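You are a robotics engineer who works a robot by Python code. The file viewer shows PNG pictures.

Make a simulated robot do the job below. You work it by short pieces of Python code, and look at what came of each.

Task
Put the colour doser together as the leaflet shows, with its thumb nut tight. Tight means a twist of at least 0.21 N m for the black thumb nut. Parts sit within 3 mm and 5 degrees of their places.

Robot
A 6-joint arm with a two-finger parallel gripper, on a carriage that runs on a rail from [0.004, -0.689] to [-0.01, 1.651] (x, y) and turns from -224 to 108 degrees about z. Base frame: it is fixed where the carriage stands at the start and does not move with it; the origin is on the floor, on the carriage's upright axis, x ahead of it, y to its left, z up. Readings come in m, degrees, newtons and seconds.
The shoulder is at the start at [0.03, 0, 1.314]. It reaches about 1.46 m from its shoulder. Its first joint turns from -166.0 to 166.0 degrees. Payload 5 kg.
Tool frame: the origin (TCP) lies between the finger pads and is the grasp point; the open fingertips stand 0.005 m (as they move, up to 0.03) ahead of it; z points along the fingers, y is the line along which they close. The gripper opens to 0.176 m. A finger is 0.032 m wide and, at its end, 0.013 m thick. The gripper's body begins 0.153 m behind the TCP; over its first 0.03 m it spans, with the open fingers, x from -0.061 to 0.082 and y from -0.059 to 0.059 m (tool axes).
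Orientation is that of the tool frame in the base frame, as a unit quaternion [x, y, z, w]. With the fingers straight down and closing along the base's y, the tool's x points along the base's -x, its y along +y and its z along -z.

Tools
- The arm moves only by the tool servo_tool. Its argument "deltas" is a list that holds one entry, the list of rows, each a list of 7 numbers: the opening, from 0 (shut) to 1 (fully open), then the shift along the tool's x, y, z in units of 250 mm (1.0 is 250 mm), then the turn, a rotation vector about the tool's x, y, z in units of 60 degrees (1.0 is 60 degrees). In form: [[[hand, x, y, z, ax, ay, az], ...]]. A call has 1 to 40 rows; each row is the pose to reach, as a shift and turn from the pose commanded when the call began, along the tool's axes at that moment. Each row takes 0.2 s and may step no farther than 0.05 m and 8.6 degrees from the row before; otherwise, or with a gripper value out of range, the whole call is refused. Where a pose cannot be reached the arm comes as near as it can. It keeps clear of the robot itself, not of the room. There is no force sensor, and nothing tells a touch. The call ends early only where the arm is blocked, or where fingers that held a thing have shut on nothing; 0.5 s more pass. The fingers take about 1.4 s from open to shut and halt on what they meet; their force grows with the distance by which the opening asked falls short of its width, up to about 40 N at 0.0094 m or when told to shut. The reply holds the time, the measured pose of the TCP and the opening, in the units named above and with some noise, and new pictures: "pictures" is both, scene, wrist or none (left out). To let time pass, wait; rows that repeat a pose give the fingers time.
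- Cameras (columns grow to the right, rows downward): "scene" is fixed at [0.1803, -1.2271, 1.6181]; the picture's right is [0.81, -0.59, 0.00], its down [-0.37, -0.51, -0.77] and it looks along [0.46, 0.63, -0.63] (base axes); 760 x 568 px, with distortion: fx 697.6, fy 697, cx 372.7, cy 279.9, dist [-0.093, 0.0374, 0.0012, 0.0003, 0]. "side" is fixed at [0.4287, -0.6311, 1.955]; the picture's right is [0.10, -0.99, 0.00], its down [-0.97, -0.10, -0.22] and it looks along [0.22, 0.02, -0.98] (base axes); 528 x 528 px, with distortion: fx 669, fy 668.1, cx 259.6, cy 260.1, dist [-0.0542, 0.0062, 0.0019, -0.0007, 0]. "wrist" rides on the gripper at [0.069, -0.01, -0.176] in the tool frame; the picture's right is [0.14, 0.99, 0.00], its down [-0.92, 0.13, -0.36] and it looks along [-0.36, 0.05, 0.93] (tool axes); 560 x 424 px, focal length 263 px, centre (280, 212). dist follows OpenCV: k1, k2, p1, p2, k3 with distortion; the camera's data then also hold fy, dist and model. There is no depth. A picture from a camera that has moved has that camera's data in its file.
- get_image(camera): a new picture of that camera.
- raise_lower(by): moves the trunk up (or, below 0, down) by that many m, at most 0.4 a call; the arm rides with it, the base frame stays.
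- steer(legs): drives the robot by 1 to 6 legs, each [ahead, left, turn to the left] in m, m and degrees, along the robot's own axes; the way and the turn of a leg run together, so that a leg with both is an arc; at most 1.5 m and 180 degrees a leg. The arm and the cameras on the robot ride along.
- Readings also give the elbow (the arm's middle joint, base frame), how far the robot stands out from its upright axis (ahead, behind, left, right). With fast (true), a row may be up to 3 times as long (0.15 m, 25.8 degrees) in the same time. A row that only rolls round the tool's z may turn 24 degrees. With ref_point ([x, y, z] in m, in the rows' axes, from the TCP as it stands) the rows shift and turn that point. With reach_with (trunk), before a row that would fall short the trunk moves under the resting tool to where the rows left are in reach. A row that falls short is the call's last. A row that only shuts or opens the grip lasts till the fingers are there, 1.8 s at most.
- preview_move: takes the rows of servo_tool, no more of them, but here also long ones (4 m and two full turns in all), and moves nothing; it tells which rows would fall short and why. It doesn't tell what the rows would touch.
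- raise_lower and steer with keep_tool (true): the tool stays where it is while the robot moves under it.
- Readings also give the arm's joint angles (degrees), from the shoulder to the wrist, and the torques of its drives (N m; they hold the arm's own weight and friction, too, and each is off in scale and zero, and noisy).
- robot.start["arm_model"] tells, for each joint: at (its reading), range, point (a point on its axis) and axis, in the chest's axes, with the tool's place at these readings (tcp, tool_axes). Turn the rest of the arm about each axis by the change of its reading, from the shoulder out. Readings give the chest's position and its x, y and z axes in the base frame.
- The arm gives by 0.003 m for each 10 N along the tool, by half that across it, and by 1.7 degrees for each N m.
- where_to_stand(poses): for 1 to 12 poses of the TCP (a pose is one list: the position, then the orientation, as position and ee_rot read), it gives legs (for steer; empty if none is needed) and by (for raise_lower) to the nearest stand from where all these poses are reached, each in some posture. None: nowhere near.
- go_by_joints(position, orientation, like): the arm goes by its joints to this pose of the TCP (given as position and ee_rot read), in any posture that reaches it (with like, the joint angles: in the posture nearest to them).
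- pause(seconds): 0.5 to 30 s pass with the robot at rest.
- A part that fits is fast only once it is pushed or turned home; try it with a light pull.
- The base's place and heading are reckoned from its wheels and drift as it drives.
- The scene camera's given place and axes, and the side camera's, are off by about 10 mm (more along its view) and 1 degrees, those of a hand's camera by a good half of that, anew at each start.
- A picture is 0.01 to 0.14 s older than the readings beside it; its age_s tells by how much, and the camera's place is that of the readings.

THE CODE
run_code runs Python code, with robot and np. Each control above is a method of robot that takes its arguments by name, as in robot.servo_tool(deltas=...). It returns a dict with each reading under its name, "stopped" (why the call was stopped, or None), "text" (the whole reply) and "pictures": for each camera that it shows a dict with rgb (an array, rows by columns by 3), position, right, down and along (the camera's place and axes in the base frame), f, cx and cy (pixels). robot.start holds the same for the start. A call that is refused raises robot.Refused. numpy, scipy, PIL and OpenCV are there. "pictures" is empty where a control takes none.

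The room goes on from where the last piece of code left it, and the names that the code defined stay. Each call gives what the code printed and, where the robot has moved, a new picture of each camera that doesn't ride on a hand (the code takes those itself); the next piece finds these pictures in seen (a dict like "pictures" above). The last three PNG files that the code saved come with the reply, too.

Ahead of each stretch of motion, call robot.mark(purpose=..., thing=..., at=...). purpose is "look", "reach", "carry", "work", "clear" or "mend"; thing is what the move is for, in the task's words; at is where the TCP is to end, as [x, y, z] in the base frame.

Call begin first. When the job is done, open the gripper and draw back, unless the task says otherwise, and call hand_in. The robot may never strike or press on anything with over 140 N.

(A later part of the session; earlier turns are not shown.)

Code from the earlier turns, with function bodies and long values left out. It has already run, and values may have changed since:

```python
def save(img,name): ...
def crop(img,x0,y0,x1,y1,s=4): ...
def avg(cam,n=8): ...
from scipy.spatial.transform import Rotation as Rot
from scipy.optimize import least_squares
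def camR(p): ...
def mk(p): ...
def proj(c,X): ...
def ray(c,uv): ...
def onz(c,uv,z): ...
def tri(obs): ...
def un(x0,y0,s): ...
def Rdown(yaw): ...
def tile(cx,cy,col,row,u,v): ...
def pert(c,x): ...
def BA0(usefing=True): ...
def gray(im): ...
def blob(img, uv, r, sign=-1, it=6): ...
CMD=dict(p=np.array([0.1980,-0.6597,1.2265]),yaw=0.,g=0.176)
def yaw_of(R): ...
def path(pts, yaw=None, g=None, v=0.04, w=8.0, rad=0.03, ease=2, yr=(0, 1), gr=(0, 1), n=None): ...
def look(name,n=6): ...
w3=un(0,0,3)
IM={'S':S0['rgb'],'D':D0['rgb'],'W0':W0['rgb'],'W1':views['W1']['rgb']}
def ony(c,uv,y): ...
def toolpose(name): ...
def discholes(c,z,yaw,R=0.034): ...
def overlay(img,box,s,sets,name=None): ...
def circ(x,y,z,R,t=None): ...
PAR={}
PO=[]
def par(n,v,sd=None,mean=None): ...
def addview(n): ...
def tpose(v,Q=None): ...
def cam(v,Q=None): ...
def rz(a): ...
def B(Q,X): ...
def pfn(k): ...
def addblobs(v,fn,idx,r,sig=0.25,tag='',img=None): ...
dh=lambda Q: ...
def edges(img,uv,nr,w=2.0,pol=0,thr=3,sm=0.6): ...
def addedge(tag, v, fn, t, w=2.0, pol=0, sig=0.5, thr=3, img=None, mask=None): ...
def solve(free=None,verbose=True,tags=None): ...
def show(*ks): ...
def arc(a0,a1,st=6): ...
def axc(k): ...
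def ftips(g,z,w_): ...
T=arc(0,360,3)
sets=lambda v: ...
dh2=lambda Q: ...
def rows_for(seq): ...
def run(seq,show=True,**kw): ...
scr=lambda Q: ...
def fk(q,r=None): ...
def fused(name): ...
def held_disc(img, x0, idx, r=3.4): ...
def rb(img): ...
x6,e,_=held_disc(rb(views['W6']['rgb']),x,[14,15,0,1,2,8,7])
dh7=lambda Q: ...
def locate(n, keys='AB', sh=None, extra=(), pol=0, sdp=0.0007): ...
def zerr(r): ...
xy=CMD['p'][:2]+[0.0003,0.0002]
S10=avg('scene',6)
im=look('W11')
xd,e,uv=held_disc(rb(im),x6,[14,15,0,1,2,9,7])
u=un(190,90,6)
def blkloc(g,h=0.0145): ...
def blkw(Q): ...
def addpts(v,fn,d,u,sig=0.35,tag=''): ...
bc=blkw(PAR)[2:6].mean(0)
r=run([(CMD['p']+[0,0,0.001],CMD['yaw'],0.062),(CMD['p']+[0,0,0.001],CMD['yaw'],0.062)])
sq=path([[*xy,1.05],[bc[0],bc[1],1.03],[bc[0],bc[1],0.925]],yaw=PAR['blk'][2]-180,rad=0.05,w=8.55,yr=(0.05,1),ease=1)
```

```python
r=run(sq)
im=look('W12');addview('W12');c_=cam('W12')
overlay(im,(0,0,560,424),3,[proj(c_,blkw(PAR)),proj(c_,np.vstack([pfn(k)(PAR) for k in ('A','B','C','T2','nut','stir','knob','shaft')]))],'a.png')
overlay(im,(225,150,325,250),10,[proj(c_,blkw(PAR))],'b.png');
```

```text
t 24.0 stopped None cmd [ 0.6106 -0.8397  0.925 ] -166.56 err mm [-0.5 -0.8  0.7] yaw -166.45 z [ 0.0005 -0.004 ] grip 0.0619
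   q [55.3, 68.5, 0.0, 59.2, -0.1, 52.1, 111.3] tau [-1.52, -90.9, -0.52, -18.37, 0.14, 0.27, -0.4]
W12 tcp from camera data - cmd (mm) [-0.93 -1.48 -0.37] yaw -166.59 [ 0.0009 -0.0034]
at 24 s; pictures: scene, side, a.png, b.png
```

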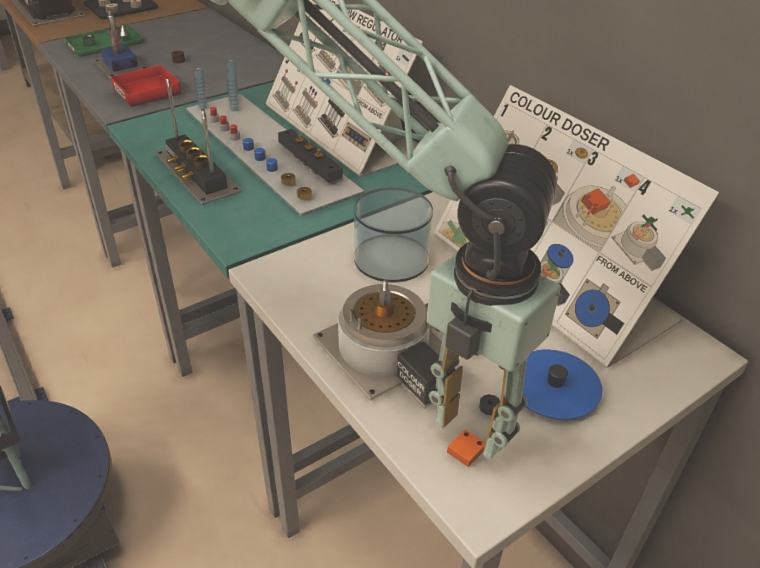

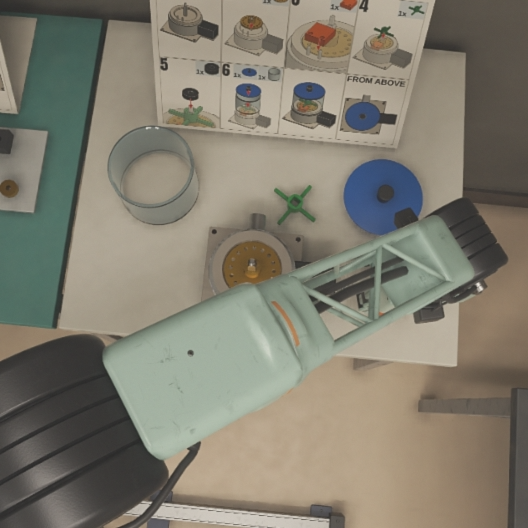

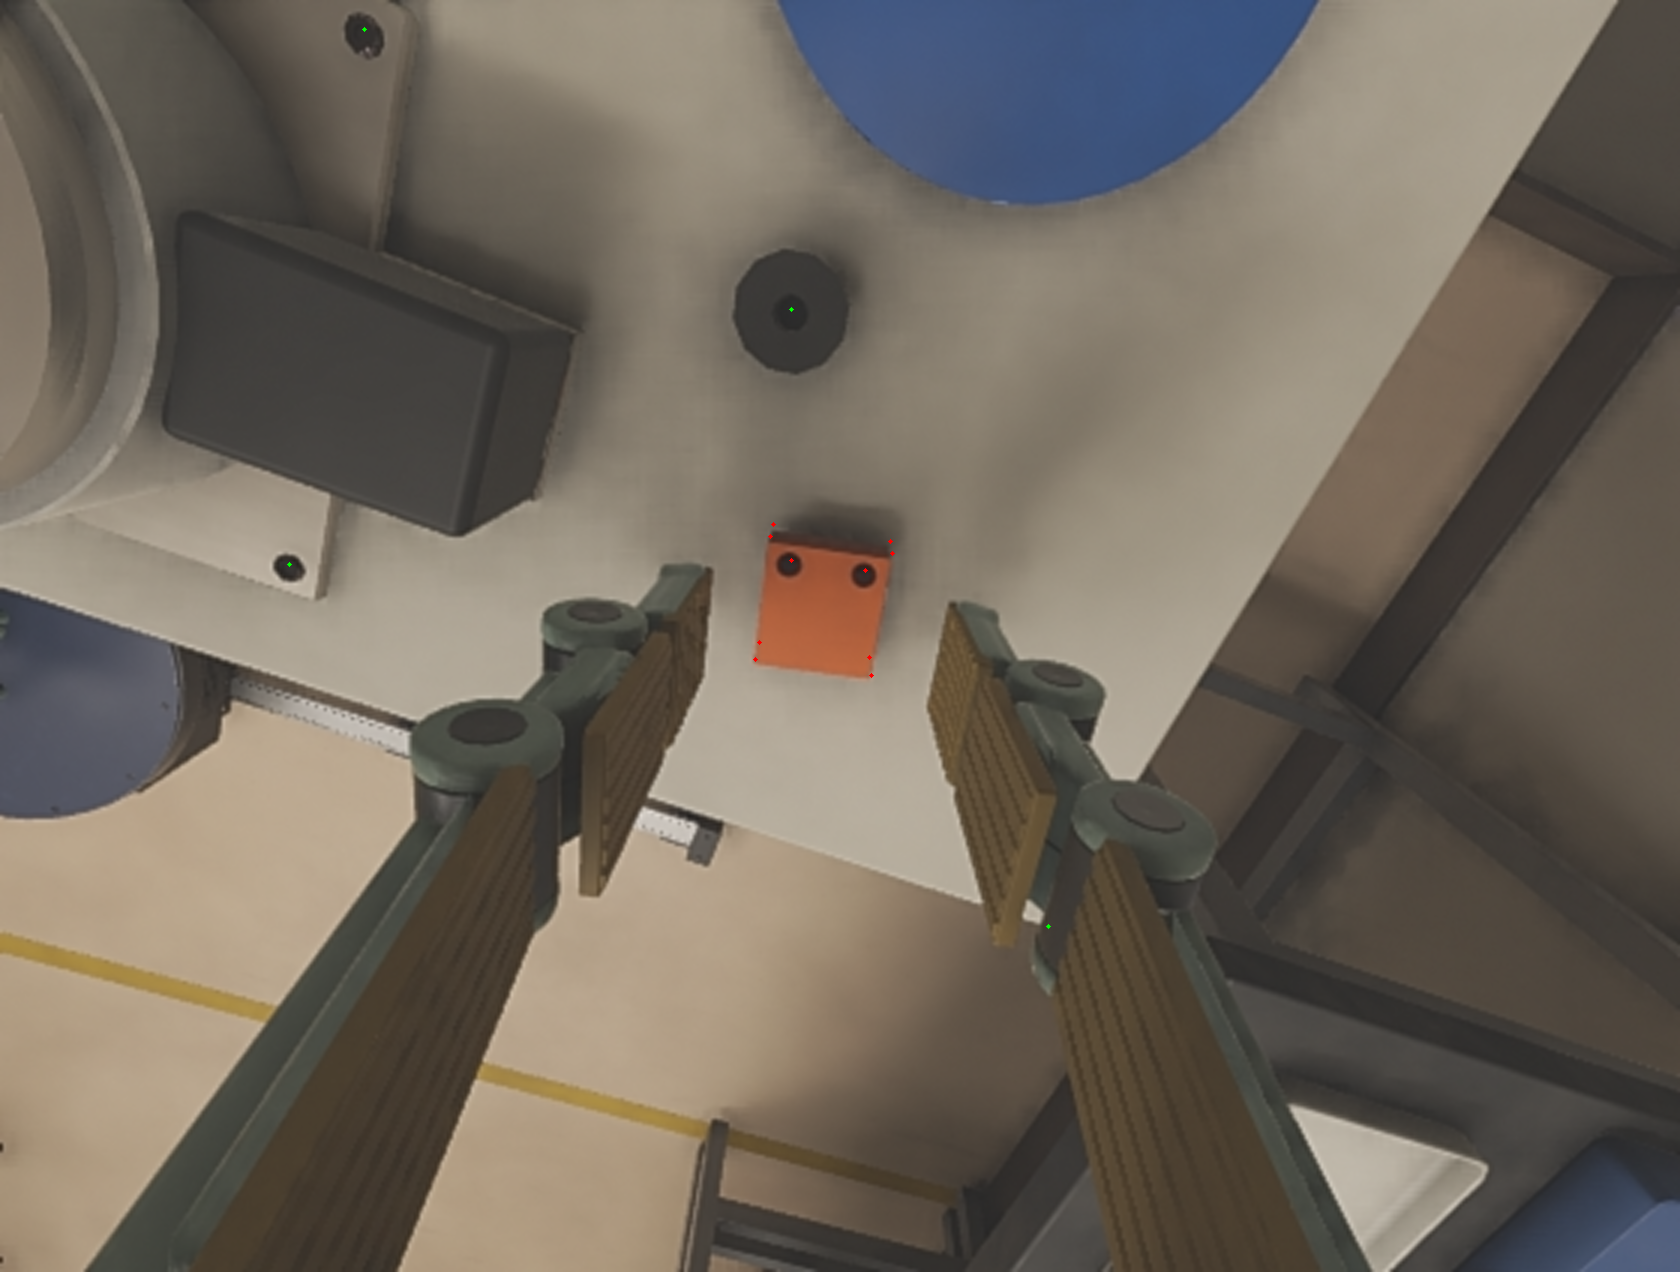

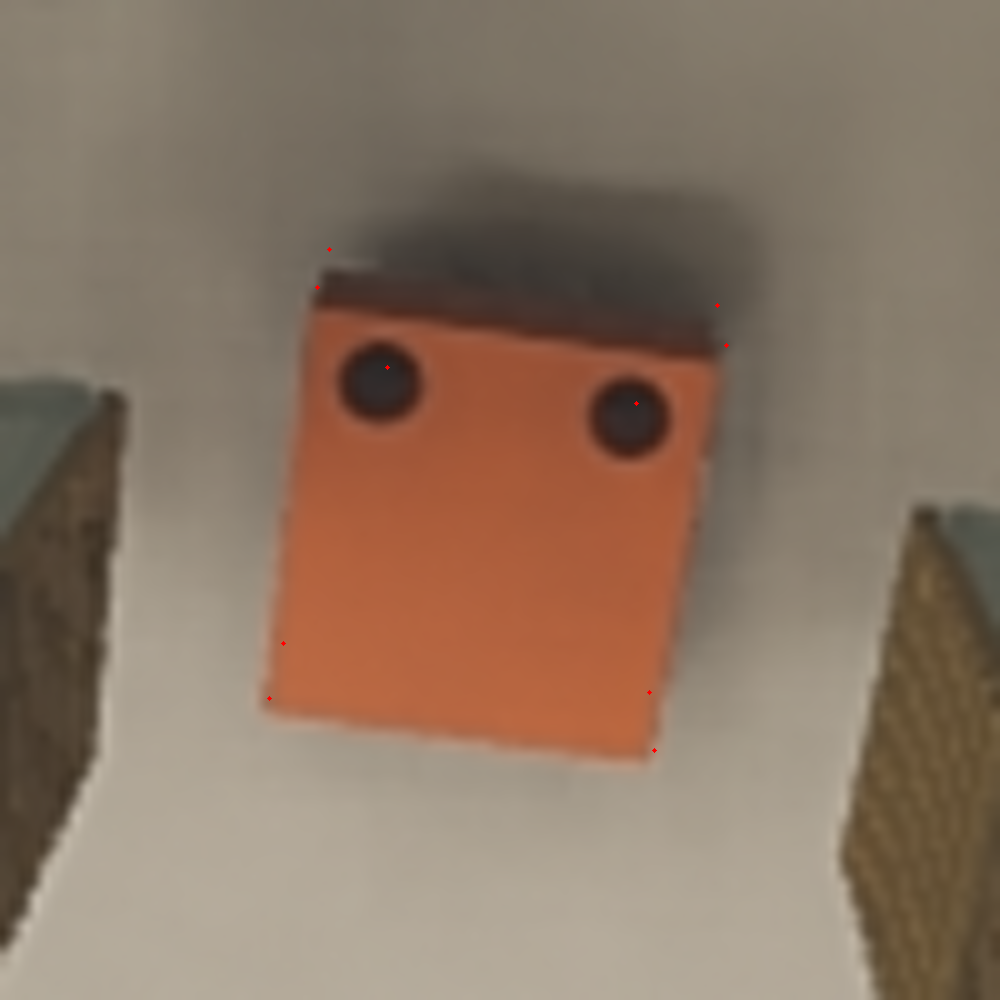

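```python
addpts('W12',blkw,{0:(380,382),1:(629,417),2:(311,304),3:(724,361),4:(650,765),5:(262,710)},un(225,150,10),tag='blk',sig=.3)
for k,q in dict(B=(289,567),C=(364,35),nut=(790,313)).items(): PO.append(('W12',pfn(k),np.atleast_2d(w3(*q)),0.3,'w12'))
NOF=['ringi','floor','sho','disc7','vW3']
solve([k for k in PAR if k not in NOF]); show('blk','blkg','zt','ax','cM','nut','vW12','pin','byaw')
R,p=tpose('W12'); print(p-CMD['p'],yaw_of(R))
bc=blkw(PAR)[2:6].mean(0); print(bc)
def held_blk(img,x0,fixz=None):
    # block pose in the tool frame from its holes and the two free edges of its top
    c=cam('T');g=PAR['blkg'];F_=np.diag([1.,-1,-1]);x=np.array(x0,float);ch=np.dstack([img[...,0]-.5*img[...,2]]*3)
    def tf(x,L): return (np.atleast_2d(L)@F_)@(Rot.from_rotvec([0,x[4],0]).as_matrix()@rz(x[3])).T+x[:3]
    t=arc(0,360,15);s=np.linspace(-.013,.013,14)
    def curves(x,dt=0): return np.vstack([tf(x,circ(0,g[4],0,x[5],t+dt)),tf(x,circ(0,-g[4],0,x[5],t+dt)),tf(x,np.c_[0*s+g[0],s+dt*.01,0*s]),tf(x,np.c_[0*s-g[1],-s-dt*.01,0*s])])
    for it in range(4):
        uv=proj(c,curves(x));tg=proj(c,curves(x,1e-3))-uv;tg/=np.linalg.norm(tg,axis=1)[:,None];nr=np.c_[-tg[:,1],tg[:,0]]
        nr[48:]*=-1;o,ok=edges(ch,uv,nr,2.5 if it<2 else 1.5,pol=1)
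        f=lambda x:np.r_[((proj(c,curves(x))-o)*nr).sum(1)[ok]/.3,(x[2]-x0[2])/(fixz or .002),x[4]/.02]
        q=least_squares(f,x,loss='soft_l1',x_scale='jac');x=q.x
    return x,(ok.sum(),round(float(np.std(q.fun)*.3),2)),proj(c,curves(x))
tgt=np.r_[bc[:2]-(p-CMD['p'])[:2]*0.7,0.8895]
r=run(path([tgt],yaw=PAR['blk'][2]-180,g=0.052,v=0.014))
im=look('W13'); xb,e,uv=held_blk(im,[0.0132,0,0.8895-PAR['blkg'][3],0,0,0.0036],.0007);print(xb,e)
if not r['stopped'] and abs(xb[1])<0.002 and e[0]>60:
    r=run([(tgt,CMD['yaw'],0.0)])
    im=look('W14'); xb,e,uv=held_blk(im,xb,.0007);print(xb,e)
overlay(im,(215,150,335,270),9,[uv],'a.png');
```

```text
chi2/n 0.397 859
blk [ 0.6228 -0.8367 13.3665] +- [0.0003 0.0003 0.1994]
blkg [0.0062 0.0328 0.018  0.8713 0.011 ] +- [0.0002 0.0002 0.0001 0.0005 0.0001]
zt [0.8578] +- [0.0006]
ax [ 0.6322 -0.6153] +- [0.0002 0.0002]
cM [ 0.0049 -0.0122  0.0044 -0.0068  0.0002 -0.0067] +- [0.0002 0.0003 0.0004 0.001  0.0009 0.0009]
nut [ 0.6839 -0.8027  0.8736] +- [0.0003 0.0003 0.0007]
vW12 [ 0.0005 -0.0001 -0.0001  0.0002  0.0005 -0.    ] +- [0.0003 0.0003 0.0003 0.0014 0.0014 0.0011]
pin [0.0525 0.0108 0.9521] +- [0.0003 0.0002 0.001 ]
byaw [0.3048] +- [0.0666]
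[ 0.0004 -0.0011  0.0004] -166.52272458645916
[ 0.6099 -0.8398  0.8713]
t 25.3 stopped None cmd [ 0.6096 -0.839   0.8895] -166.63 err mm [0.2 0.8 0.3] yaw -166.56 z [0. 0.] grip 0.0509
   q [55.3, 70.6, 0.0, 58.8, 0.0, 50.6, 111.1] tau [0.18, -91.34, -0.47, -17.38, 0.24, 0.08, -0.47]
W13 tcp from camera data - cmd (mm) [ 0.53 -1.23  0.55] yaw -166.42 [-0.      0.0022]
[ 0.013  -0.0002  0.0184  0.0606 -0.0239  0.0036] (np.int64(76), 0.34)
t 26.3 stopped None cmd [ 0.6096 -0.839   0.8895] -166.63 err mm [0.2 0.9 0.2] yaw -166.56 z [0. 0.] grip 0.0357
   q [55.3, 70.6, 0.0, 58.8, 0.0, 50.6, 111.1] tau [0.03, -91.42, -0.51, -17.7, 0.29, 0.11, -0.51]
W14 tcp from camera data - cmd (mm) [ 0.46 -1.2   0.44] yaw -166.41 [0.0001 0.0018]
[ 0.0129 -0.0001  0.0189  0.272  -0.0326  0.0036] (np.int64(76), 0.41)
at 26 s; pictures: scene, side, a.png
```

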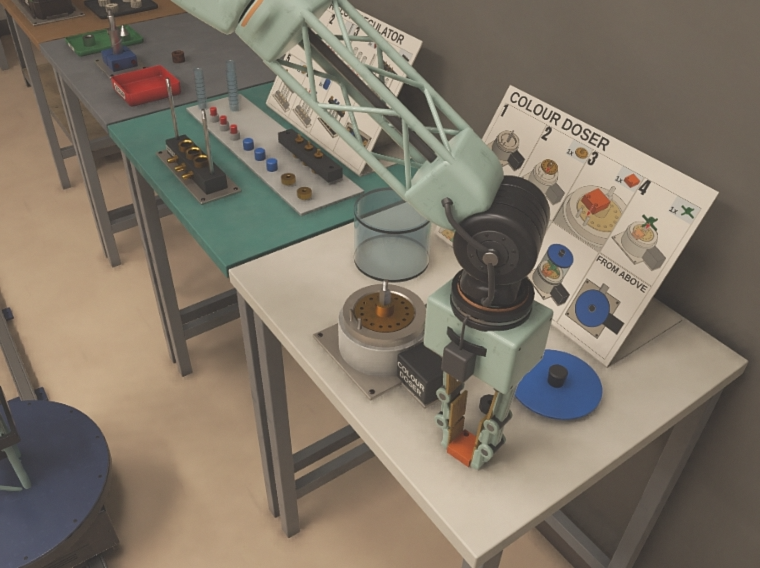

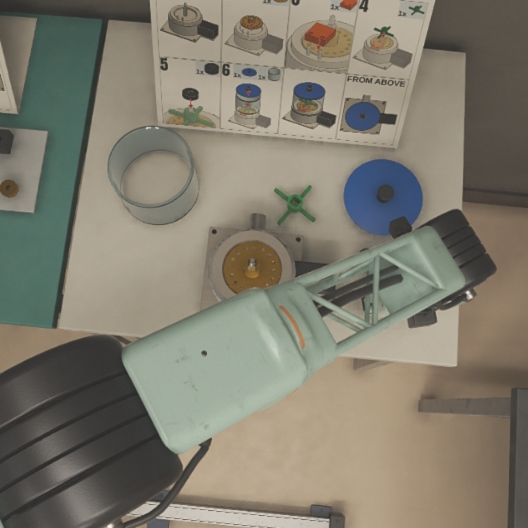

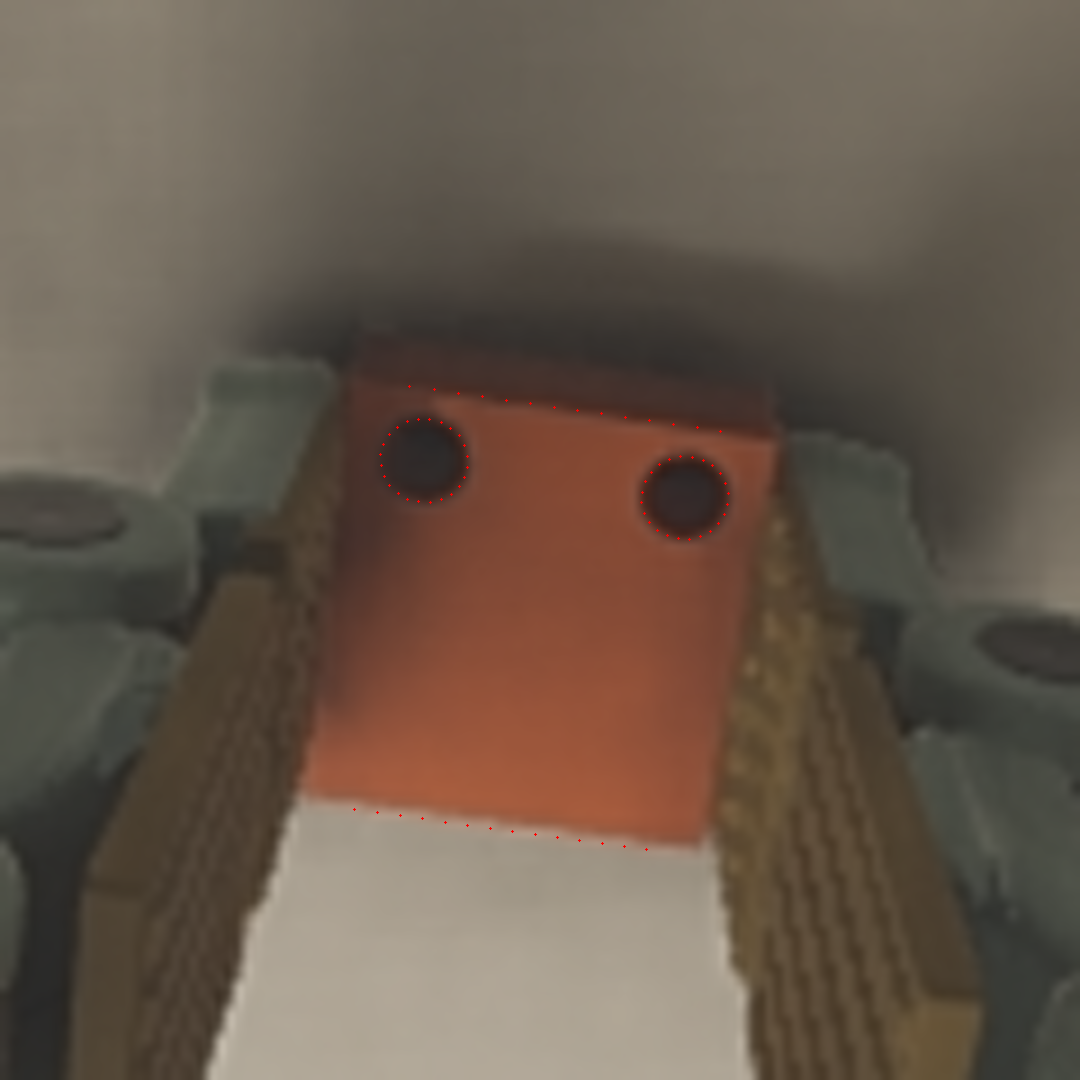

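```python
pm=B(PAR,[-PAR['pin'][0],0,0])[0]; yw=PAR['byaw'][0]+0.1
t_=pm-Rdown(yw)@np.r_[xb[:2],0]; print(t_)
robot.mark(purpose='carry',thing='orange scraper block',at=[float(t_[0]),float(t_[1]),0.9645])
p=CMD['p']
sq=path([[p[0],p[1],0.94],[p[0]-.005,p[1]+.04,1.01],[t_[0]-.002,t_[1]-.0005,1.022],[t_[0],t_[1]-.0005,0.989]],yaw=yw,rad=0.04,w=8.55,yr=(0.04,0.86),ease=2)
print(len(sq)); r=run(sq)
im=look('W15'); R,p=locate('W15',sh=arc(130,230,5),pol=0)
xb2,e,uv=held_blk(im,xb,.0005);print(xb2,e); print('holes - pins',p+R@xb2[:3]-pm)
c_=cam('W15')
overlay(im,(195,120,365,290),7,[uv,proj(c_,np.vstack([pfn(k)(PAR) for k in ('A','B','pin1','pin2','shaft')])),proj(c_,axc('shi')(PAR,T))],'a.png')
S15=avg('scene',6); 
def blk_from_tool(R,p,x): return (blkloc(PAR['blkg'],.0135)@np.diag([1.,-1,-1])@rz(x[3]).T+x[:3])@R.T+p
overlay(S15['rgb'],(330,270,410,350),12,[proj(cam('S'),blk_from_tool(R,p,xb2)),proj(cam('S'),np.vstack([pfn(k)(PAR) for k in ('pin1','pin2')]))],'b.png');
```

```text
[ 0.5926 -0.6154  0.    ]
26
t 32.1 stopped None cmd [ 0.5926 -0.6159  0.989 ] 0.4 err mm [-0.1  0.6 -1.5] yaw 0.23 z [-0.     0.004] grip 0.0357
   q [47.6, 51.2, 0.0, 94.7, 0.2, 34.2, -48.1] tau [-0.27, -76.62, -0.26, -14.08, 0.15, 0.17, -0.43]
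W15 tcp from camera data - cmd (mm) [-0.01 -1.2  -0.97] yaw 0.07 [-0.0014  0.0023]
chi2/n 0.599 28
W15 tcp [ 0.5924 -0.6162  0.9883] - cmd mm [-0.13 -0.31 -0.7 ] yaw 0.22 [-0.0013  0.0026]
[ 0.0134 -0.0001  0.0188  0.135  -0.0211  0.0036] (np.int64(65), 0.1)
holes - pins [-0.0006 -0.0007  0.9696]
at 32 s; pictures: scene, side, a.png, b.png
```

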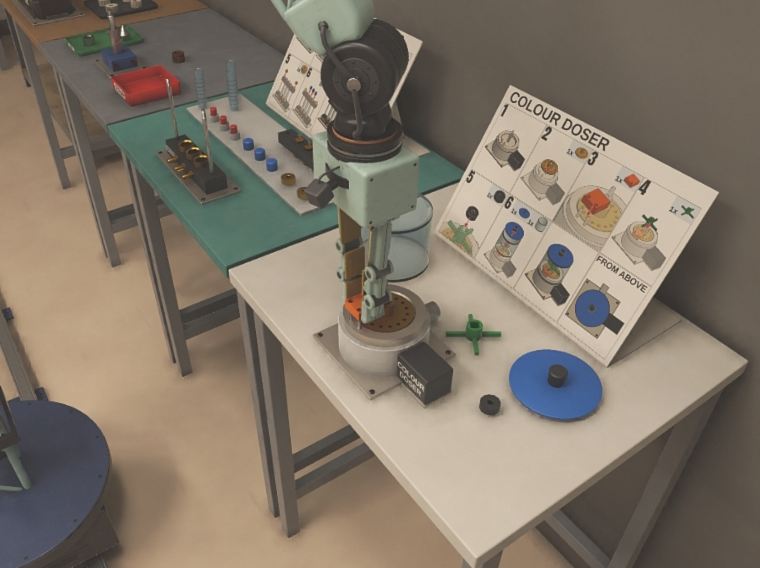

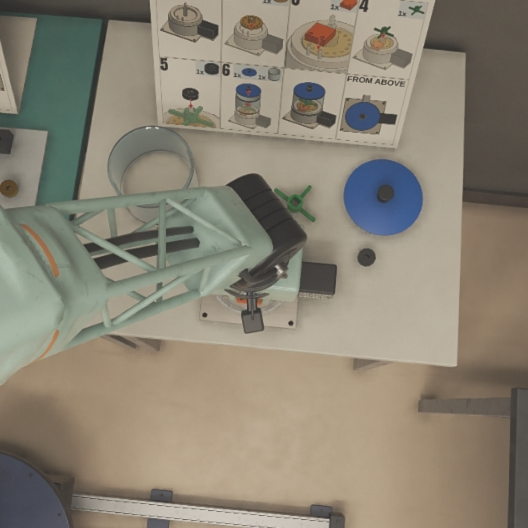

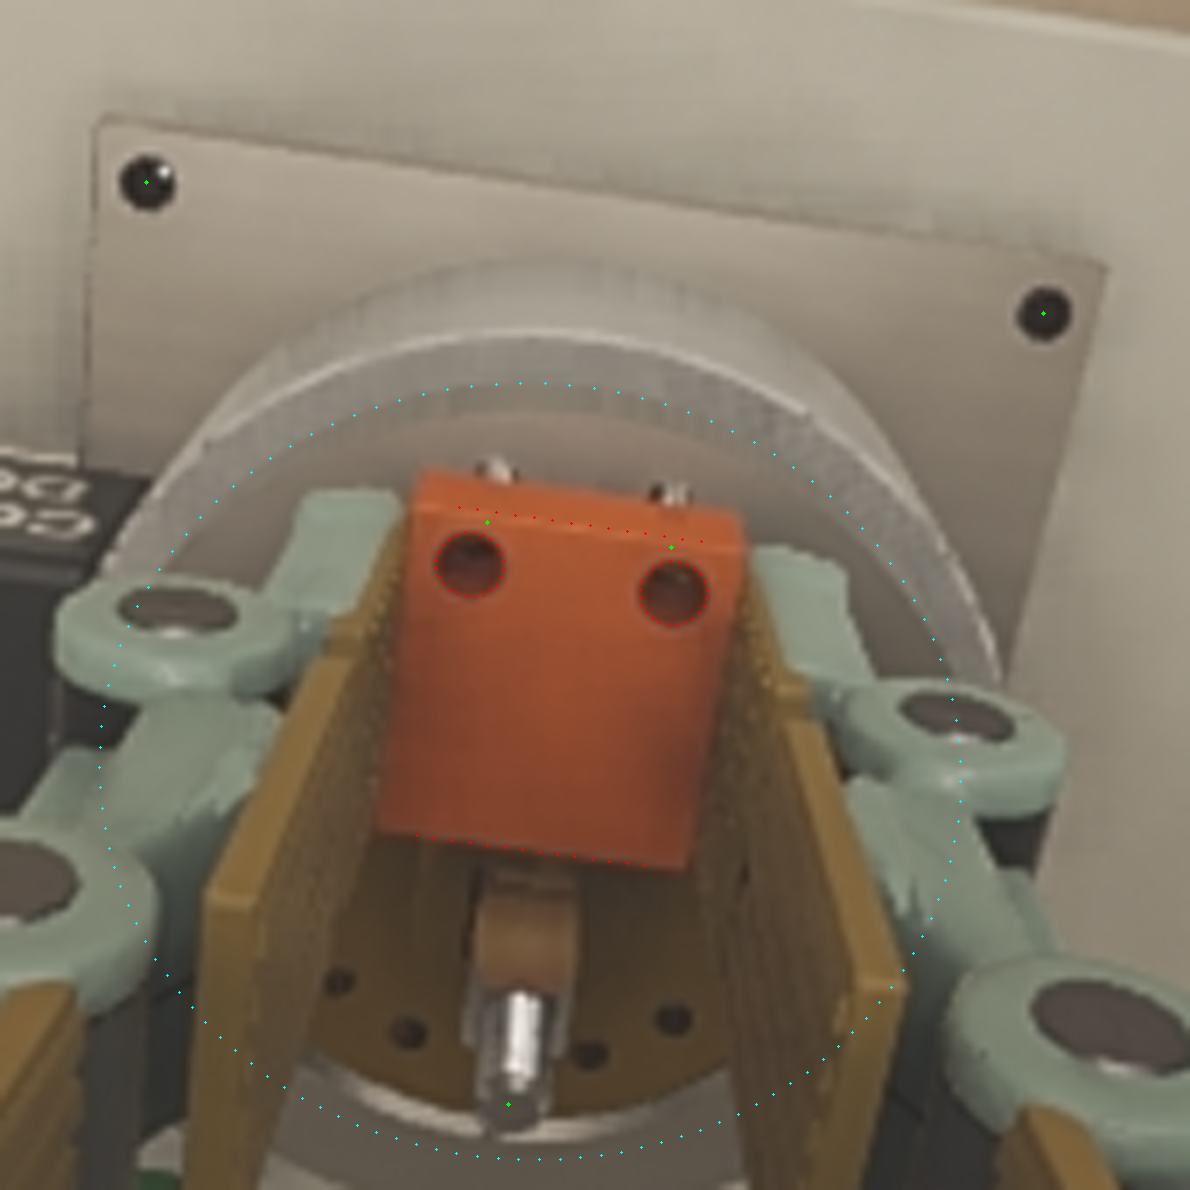

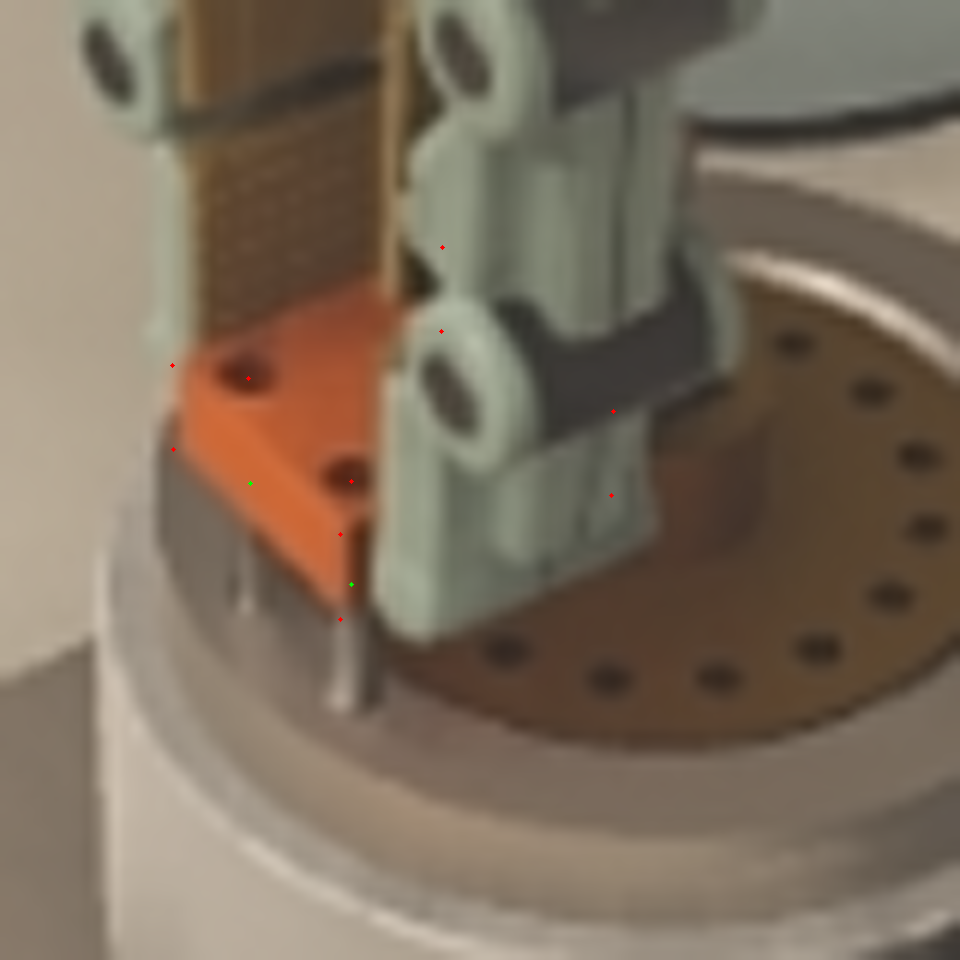

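```python
xy=CMD['p'][:2]+[0.0005,0.0007]; yw=CMD['yaw']+0.1
r=run([(np.r_[xy,z],yw,0.) for z in (0.987,0.985,0.982,0.979)]); print(zerr(r))
im=look('W16'); xb3,e,uv=held_blk(im,xb2,.002);print(xb3,e)
if zerr(r)<1.2 and not r['stopped'] and abs(xb3[0]-xb2[0])<0.0008:
    r=run(path([[*xy,0.9625]],v=0.007)); print(zerr(r))
    im=look('W17'); xb3,e,uv=held_blk(im,xb2,.002);print(xb3,e)
overlay(im,(195,120,365,290),6,[],'a.png')
S17=avg('scene',6); save(crop(S17['rgb'],330,270,410,350,10),'b.png')
```

```text
t 33.3 stopped None cmd [ 0.5931 -0.6152  0.979 ] 0.5 err mm [ 0.  -0.1 -1.9] yaw 0.69 z [-0.006 -0.   ] grip 0.0357
   q [47.3, 51.9, 0.0, 94.8, -0.6, 33.4, -47.6] tau [0.18, -77.69, -0.3, -13.33, 0.29, 0.05, -0.51]
-1.0360199124977987
W16 tcp from camera data - cmd (mm) [-0.33 -1.56 -1.81] yaw 0.66 [-0.0082 -0.0048]
[ 0.0134 -0.0001  0.0187  0.1921 -0.0137  0.0036] (np.int64(62), 0.11)
t 34.2 stopped None cmd [ 0.5931 -0.6152  0.9625] 0.5 err mm [0.7 0.  2.5] yaw 0.69 z [-0.006  0.002] grip 0.0357
   q [47.3, 52.9, 0.0, 94.7, -0.6, 32.7, -47.7] tau [0.54, -71.26, -0.36, -12.61, 0.28, -0.43, -0.46]
2.4343885662273523
W17 tcp from camera data - cmd (mm) [-1.13 -0.25  2.44] yaw 0.75 [-0.0065 -0.0014]
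[ 0.0131 -0.0001  0.0189 -0.2461 -0.0121  0.0039] (np.int64(64), 0.29)
at 34 s; pictures: scene, side, a.png, b.png
```

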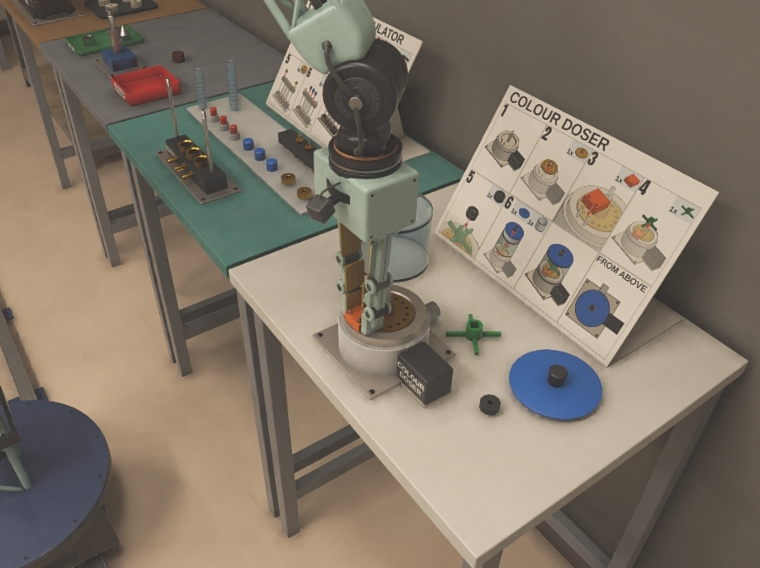

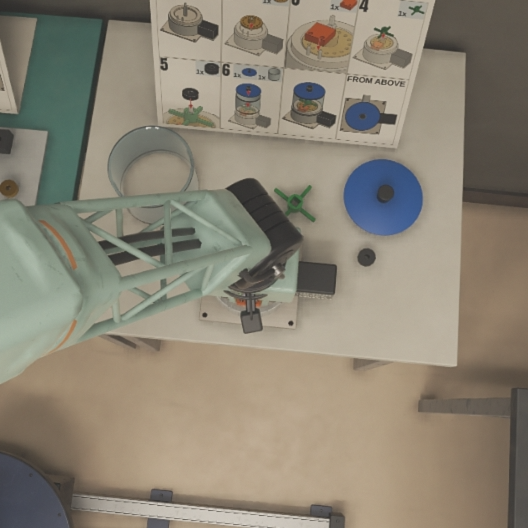

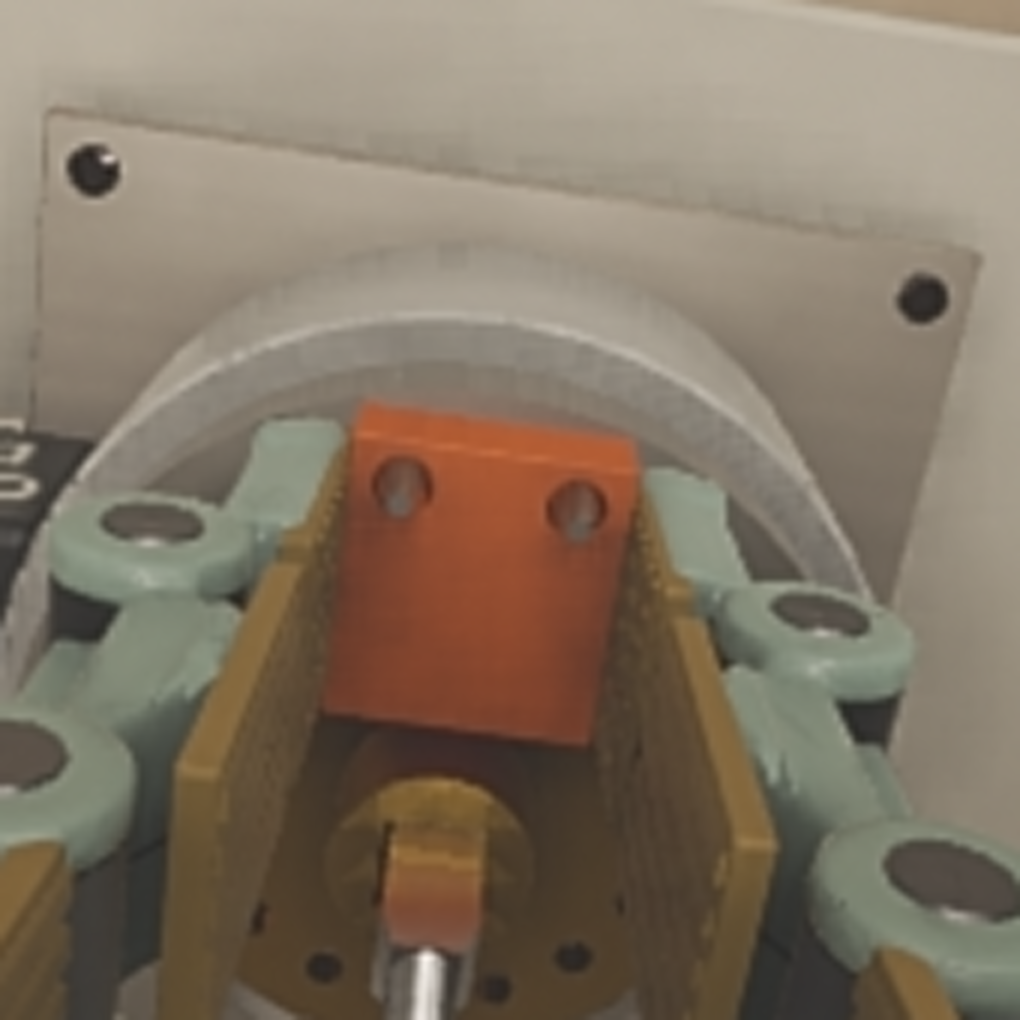

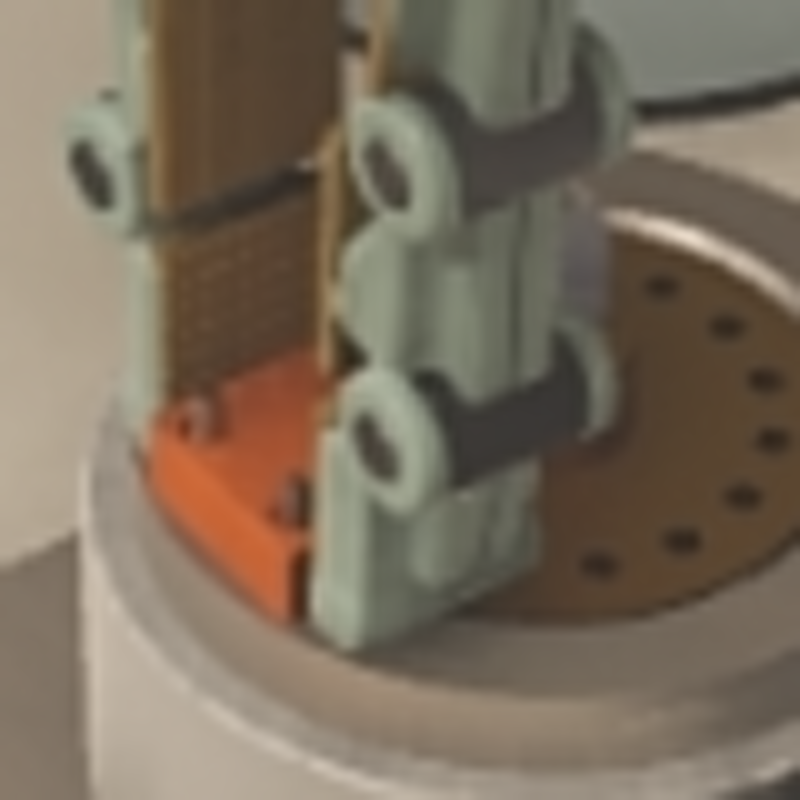

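```python
S17=avg('scene',16)
save(np.hstack([crop(IM['S'],440,305,510,360,11),crop(IM['D'],265,175,325,230,11)]),'a.png')
save(np.hstack([crop(IM['S'],612,190,712,280,8),crop(IM['S'],432,185,512,275,8)]),'b.png')
save(np.hstack([crop(IM['W1'],178,295,238,340,12),crop(IM['D'],160,85,225,130,12)]),'c.png')
```

```text
at 34 s; pictures: a.png, b.png, c.png
```

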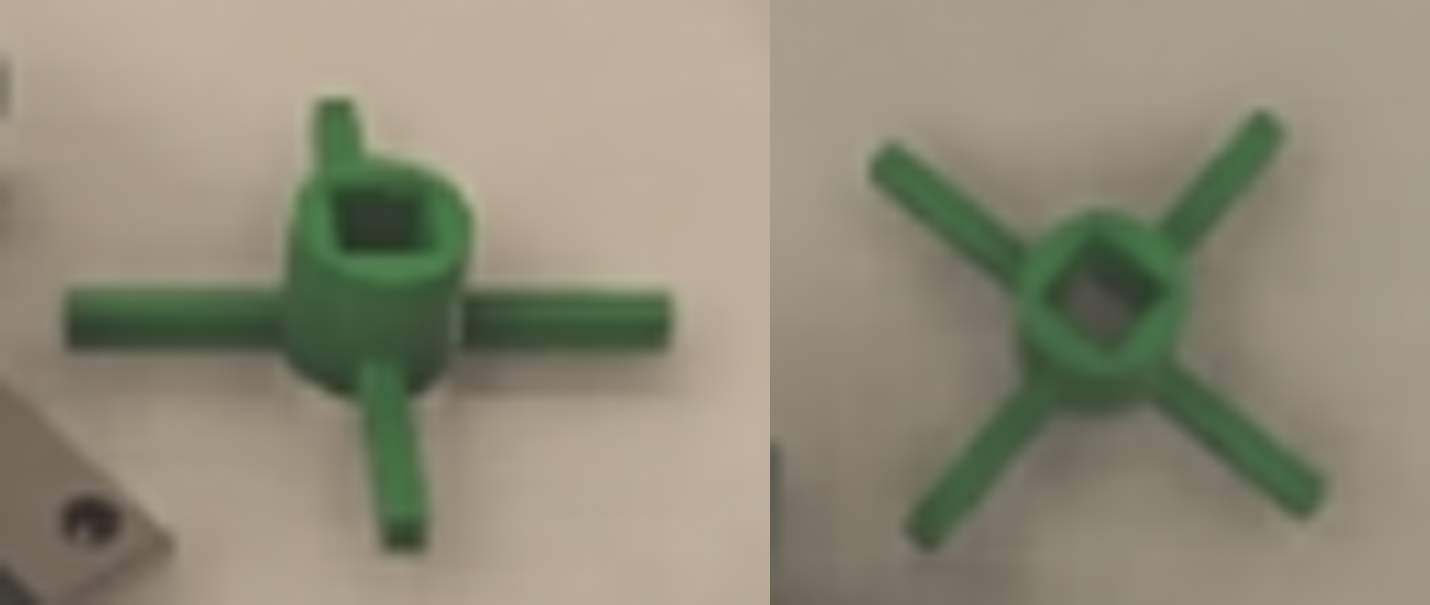

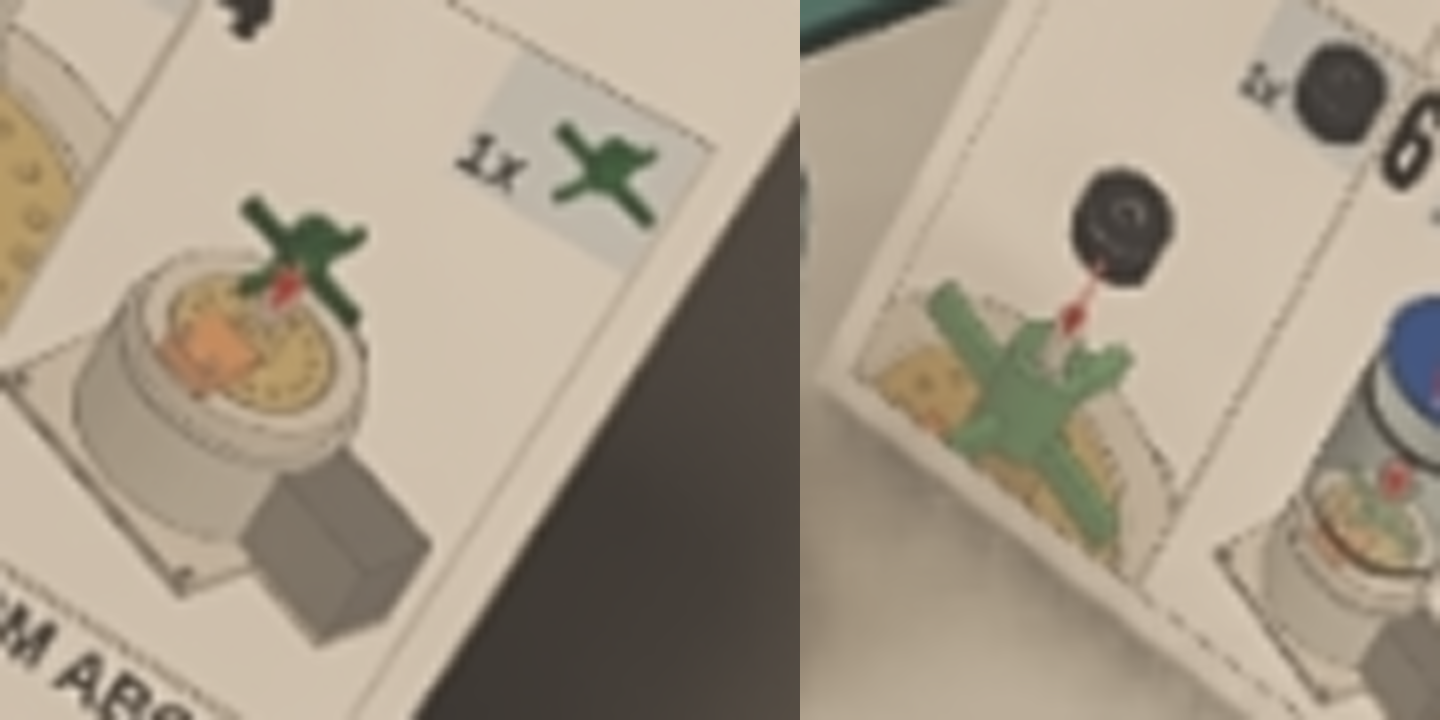

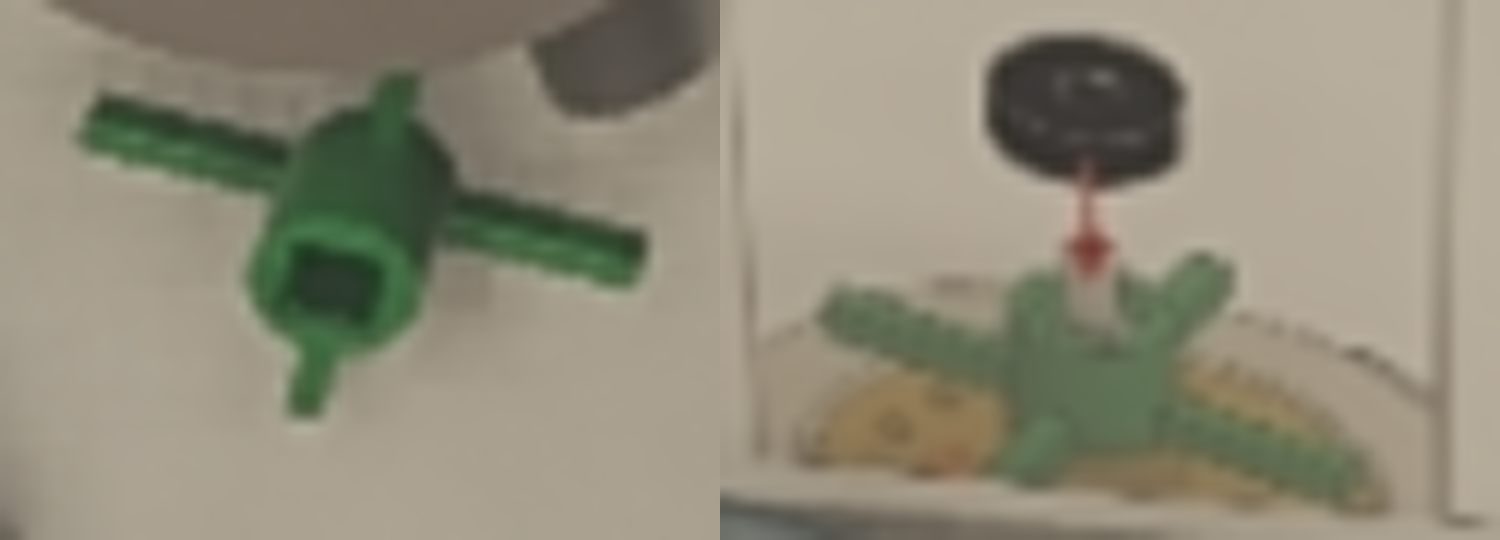

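```python
par('st',[0.7645,-0.675,48],[.02,.02,20]);par('stg',[0.8812,0.0067,0.042,0.003,0.868,0.860,0.012])
def stloc(g):
    zt_,h,L,w_,za,zb,R_=g; out=[]
    for k in range(4): out+=list(np.array([[h,h,0],[L,w_,za-zt_],[L,-w_,za-zt_],[L,w_,zb-zt_],[L,-w_,zb-zt_]])@rz(90*k).T)
    return np.array(out)
def stw(Q): return stloc(Q['stg'])@rz(Q['st'][2]).T+np.r_[Q['st'][:2],Q['stg'][0]]
uS,uD,uW=un(440,305,11),un(265,175,11),un(178,295,12)
addpts('S',stw,{0:(326,186),15:(421,186),5:(338,254),10:(438,254),1:(313,98),2:(355,98),7:(64,289),8:(66,354),16:(672,289),19:(672,353),14:(381,552),13:(427,552)},uS,tag='st')
addpts('D',stw,{0:(325,226),15:(400,288),10:(338,358),5:(266,296),1:(490,107),2:(519,131),7:(121,140),6:(96,168),16:(560,487),19:(535,522),14:(131,532),13:(162,557)},uD,tag='st')
addpts('W1',stw,{19:(101,92),16:(76,150),8:(650,231),7:(636,290),1:(320,420),2:(285,414)},uW,tag='st')
solve(['st','stg'],tags=['st']);
hubc=lambda Q,t:circ(*Q['st'][:2],Q['stg'][0],Q['stg'][6],t)
addedge('st','D',hubc,np.r_[arc(-20,25,8),arc(75,105,8),arc(-105,-65,8)],pol=1);addedge('st','S',hubc,np.r_[arc(-30,35,8),arc(90,120,8)],pol=1);addedge('st','W1',hubc,np.r_[arc(-120,-60,8),arc(-10,45,8)],pol=1)
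solve(['st','stg'],tags=['st']);show('st','stg')
f=lambda v,box,s:overlay(IM[v],box,s,[proj(cam(v),stw(PAR)[:20]),proj(cam(v),hubc(PAR,arc(0,360,10)))])
save(np.hstack([f('S',(440,305,510,360),11),f('D',(265,175,325,230),11)]),'a.png')
save(np.hstack([f('W1',(178,295,238,340),12),f('W4',(160,370,220,415),12)]),'b.png')
```

```text
chi2/n 11.285 70
chi2/n 7.338 113
st [ 0.7645 -0.6756 55.5704] +- [0.0002 0.0002 0.2971]
stg [0.8818 0.0069 0.0441 0.0035 0.8647 0.8587 0.0124] +- [0.0004 0.0002 0.0002 0.0002 0.0005 0.0005 0.0002]
at 34 s; pictures: a.png, b.png
```

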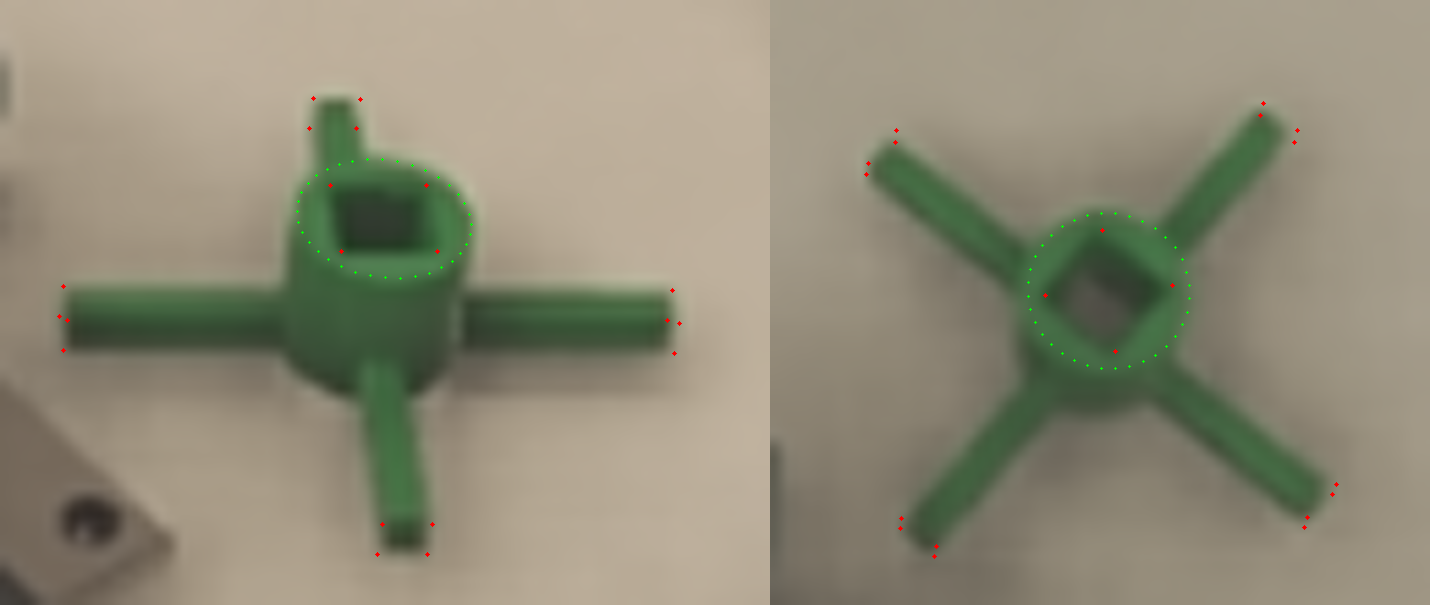

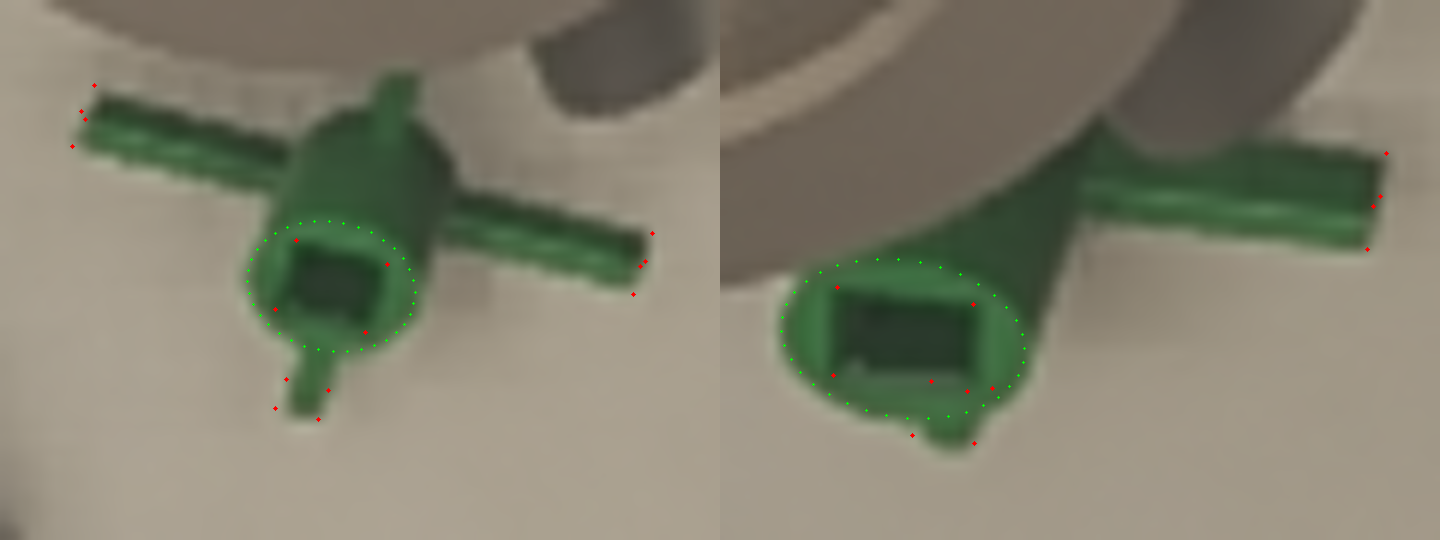

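```python
PO[:]=[o for o in PO if not(o[4]=='st' and o[0]=='D')]
addpts('D',stw,{(k-5)%20:v for k,v in {0:(325,226),15:(400,288),10:(338,358),5:(266,296),1:(490,107),2:(519,131),7:(121,140),6:(96,168),16:(560,487),19:(535,522),14:(131,532),13:(162,557)}.items()},uD,tag='st')
solve(['st','stg'],tags=['st']);show('st','stg'); st=PAR['st'].copy()
robot.mark(purpose='clear',thing='orange scraper block',at=[float(xy[0]),float(xy[1]),1.04])
r=run([(np.r_[xy,0.9645],CMD['yaw'],0.055)]*2)
robot.mark(purpose='reach',thing='green stirrer',at=[float(st[0]),float(st[1]),0.8975])
if r['grip_width']>0.05:
    r=run(path([[*xy,1.055],[st[0],st[1],1.04],[st[0],st[1],0.928]],yaw=st[2],rad=0.045,v=0.035,yr=(0.2,0.85)))
    im=look('W18');addview('W18');c_=cam('W18')
    overlay(im,(0,0,560,424),2,[proj(c_,np.vstack([pfn(k)(PAR) for k in ('A','B','C','D','nut','knob','shaft')]))],'a.png')
    overlay(im,(205,135,345,275),8,[proj(c_,stw(PAR)),proj(c_,hubc(PAR,arc(0,360,10)))],'b.png');
```

```text
chi2/n 3.331 113
st [ 0.7645 -0.6753 56.0645] +- [0.0002 0.0001 0.212 ]
stg [0.8815 0.0072 0.0439 0.0031 0.8645 0.8583 0.0126] +- [0.0003 0.0002 0.0002 0.0002 0.0004 0.0005 0.0002]
t 35.1 stopped None cmd [ 0.5931 -0.6152  0.9645] 0.5 err mm [-0.4 -1.1  0.2] yaw 0.57 z [ 0.    -0.004] grip 0.0549
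   q [47.4, 52.7, 0.0, 95.0, -0.4, 32.0, -47.9] tau [-0.48, -74.83, -0.26, -11.7, 0.45, 0.27, -0.52]
t 38.0 stopped None cmd [ 0.7645 -0.6753  0.928 ] 56.06 err mm [ 0.9  1.1 -0.4] yaw 55.95 z [-0.0062 -0.001 ] grip 0.0549
   q [42.4, 66.4, 0.0, 64.4, -0.3, 49.4, -98.2] tau [-0.31, -90.3, -0.69, -17.62, 0.12, 0.16, -0.49]
W18 tcp from camera data - cmd (mm) [ 0.3  -1.42 -1.68] yaw 55.86 [-0.0066 -0.0013]
at 38 s; pictures: scene, side, a.png, b.png
```

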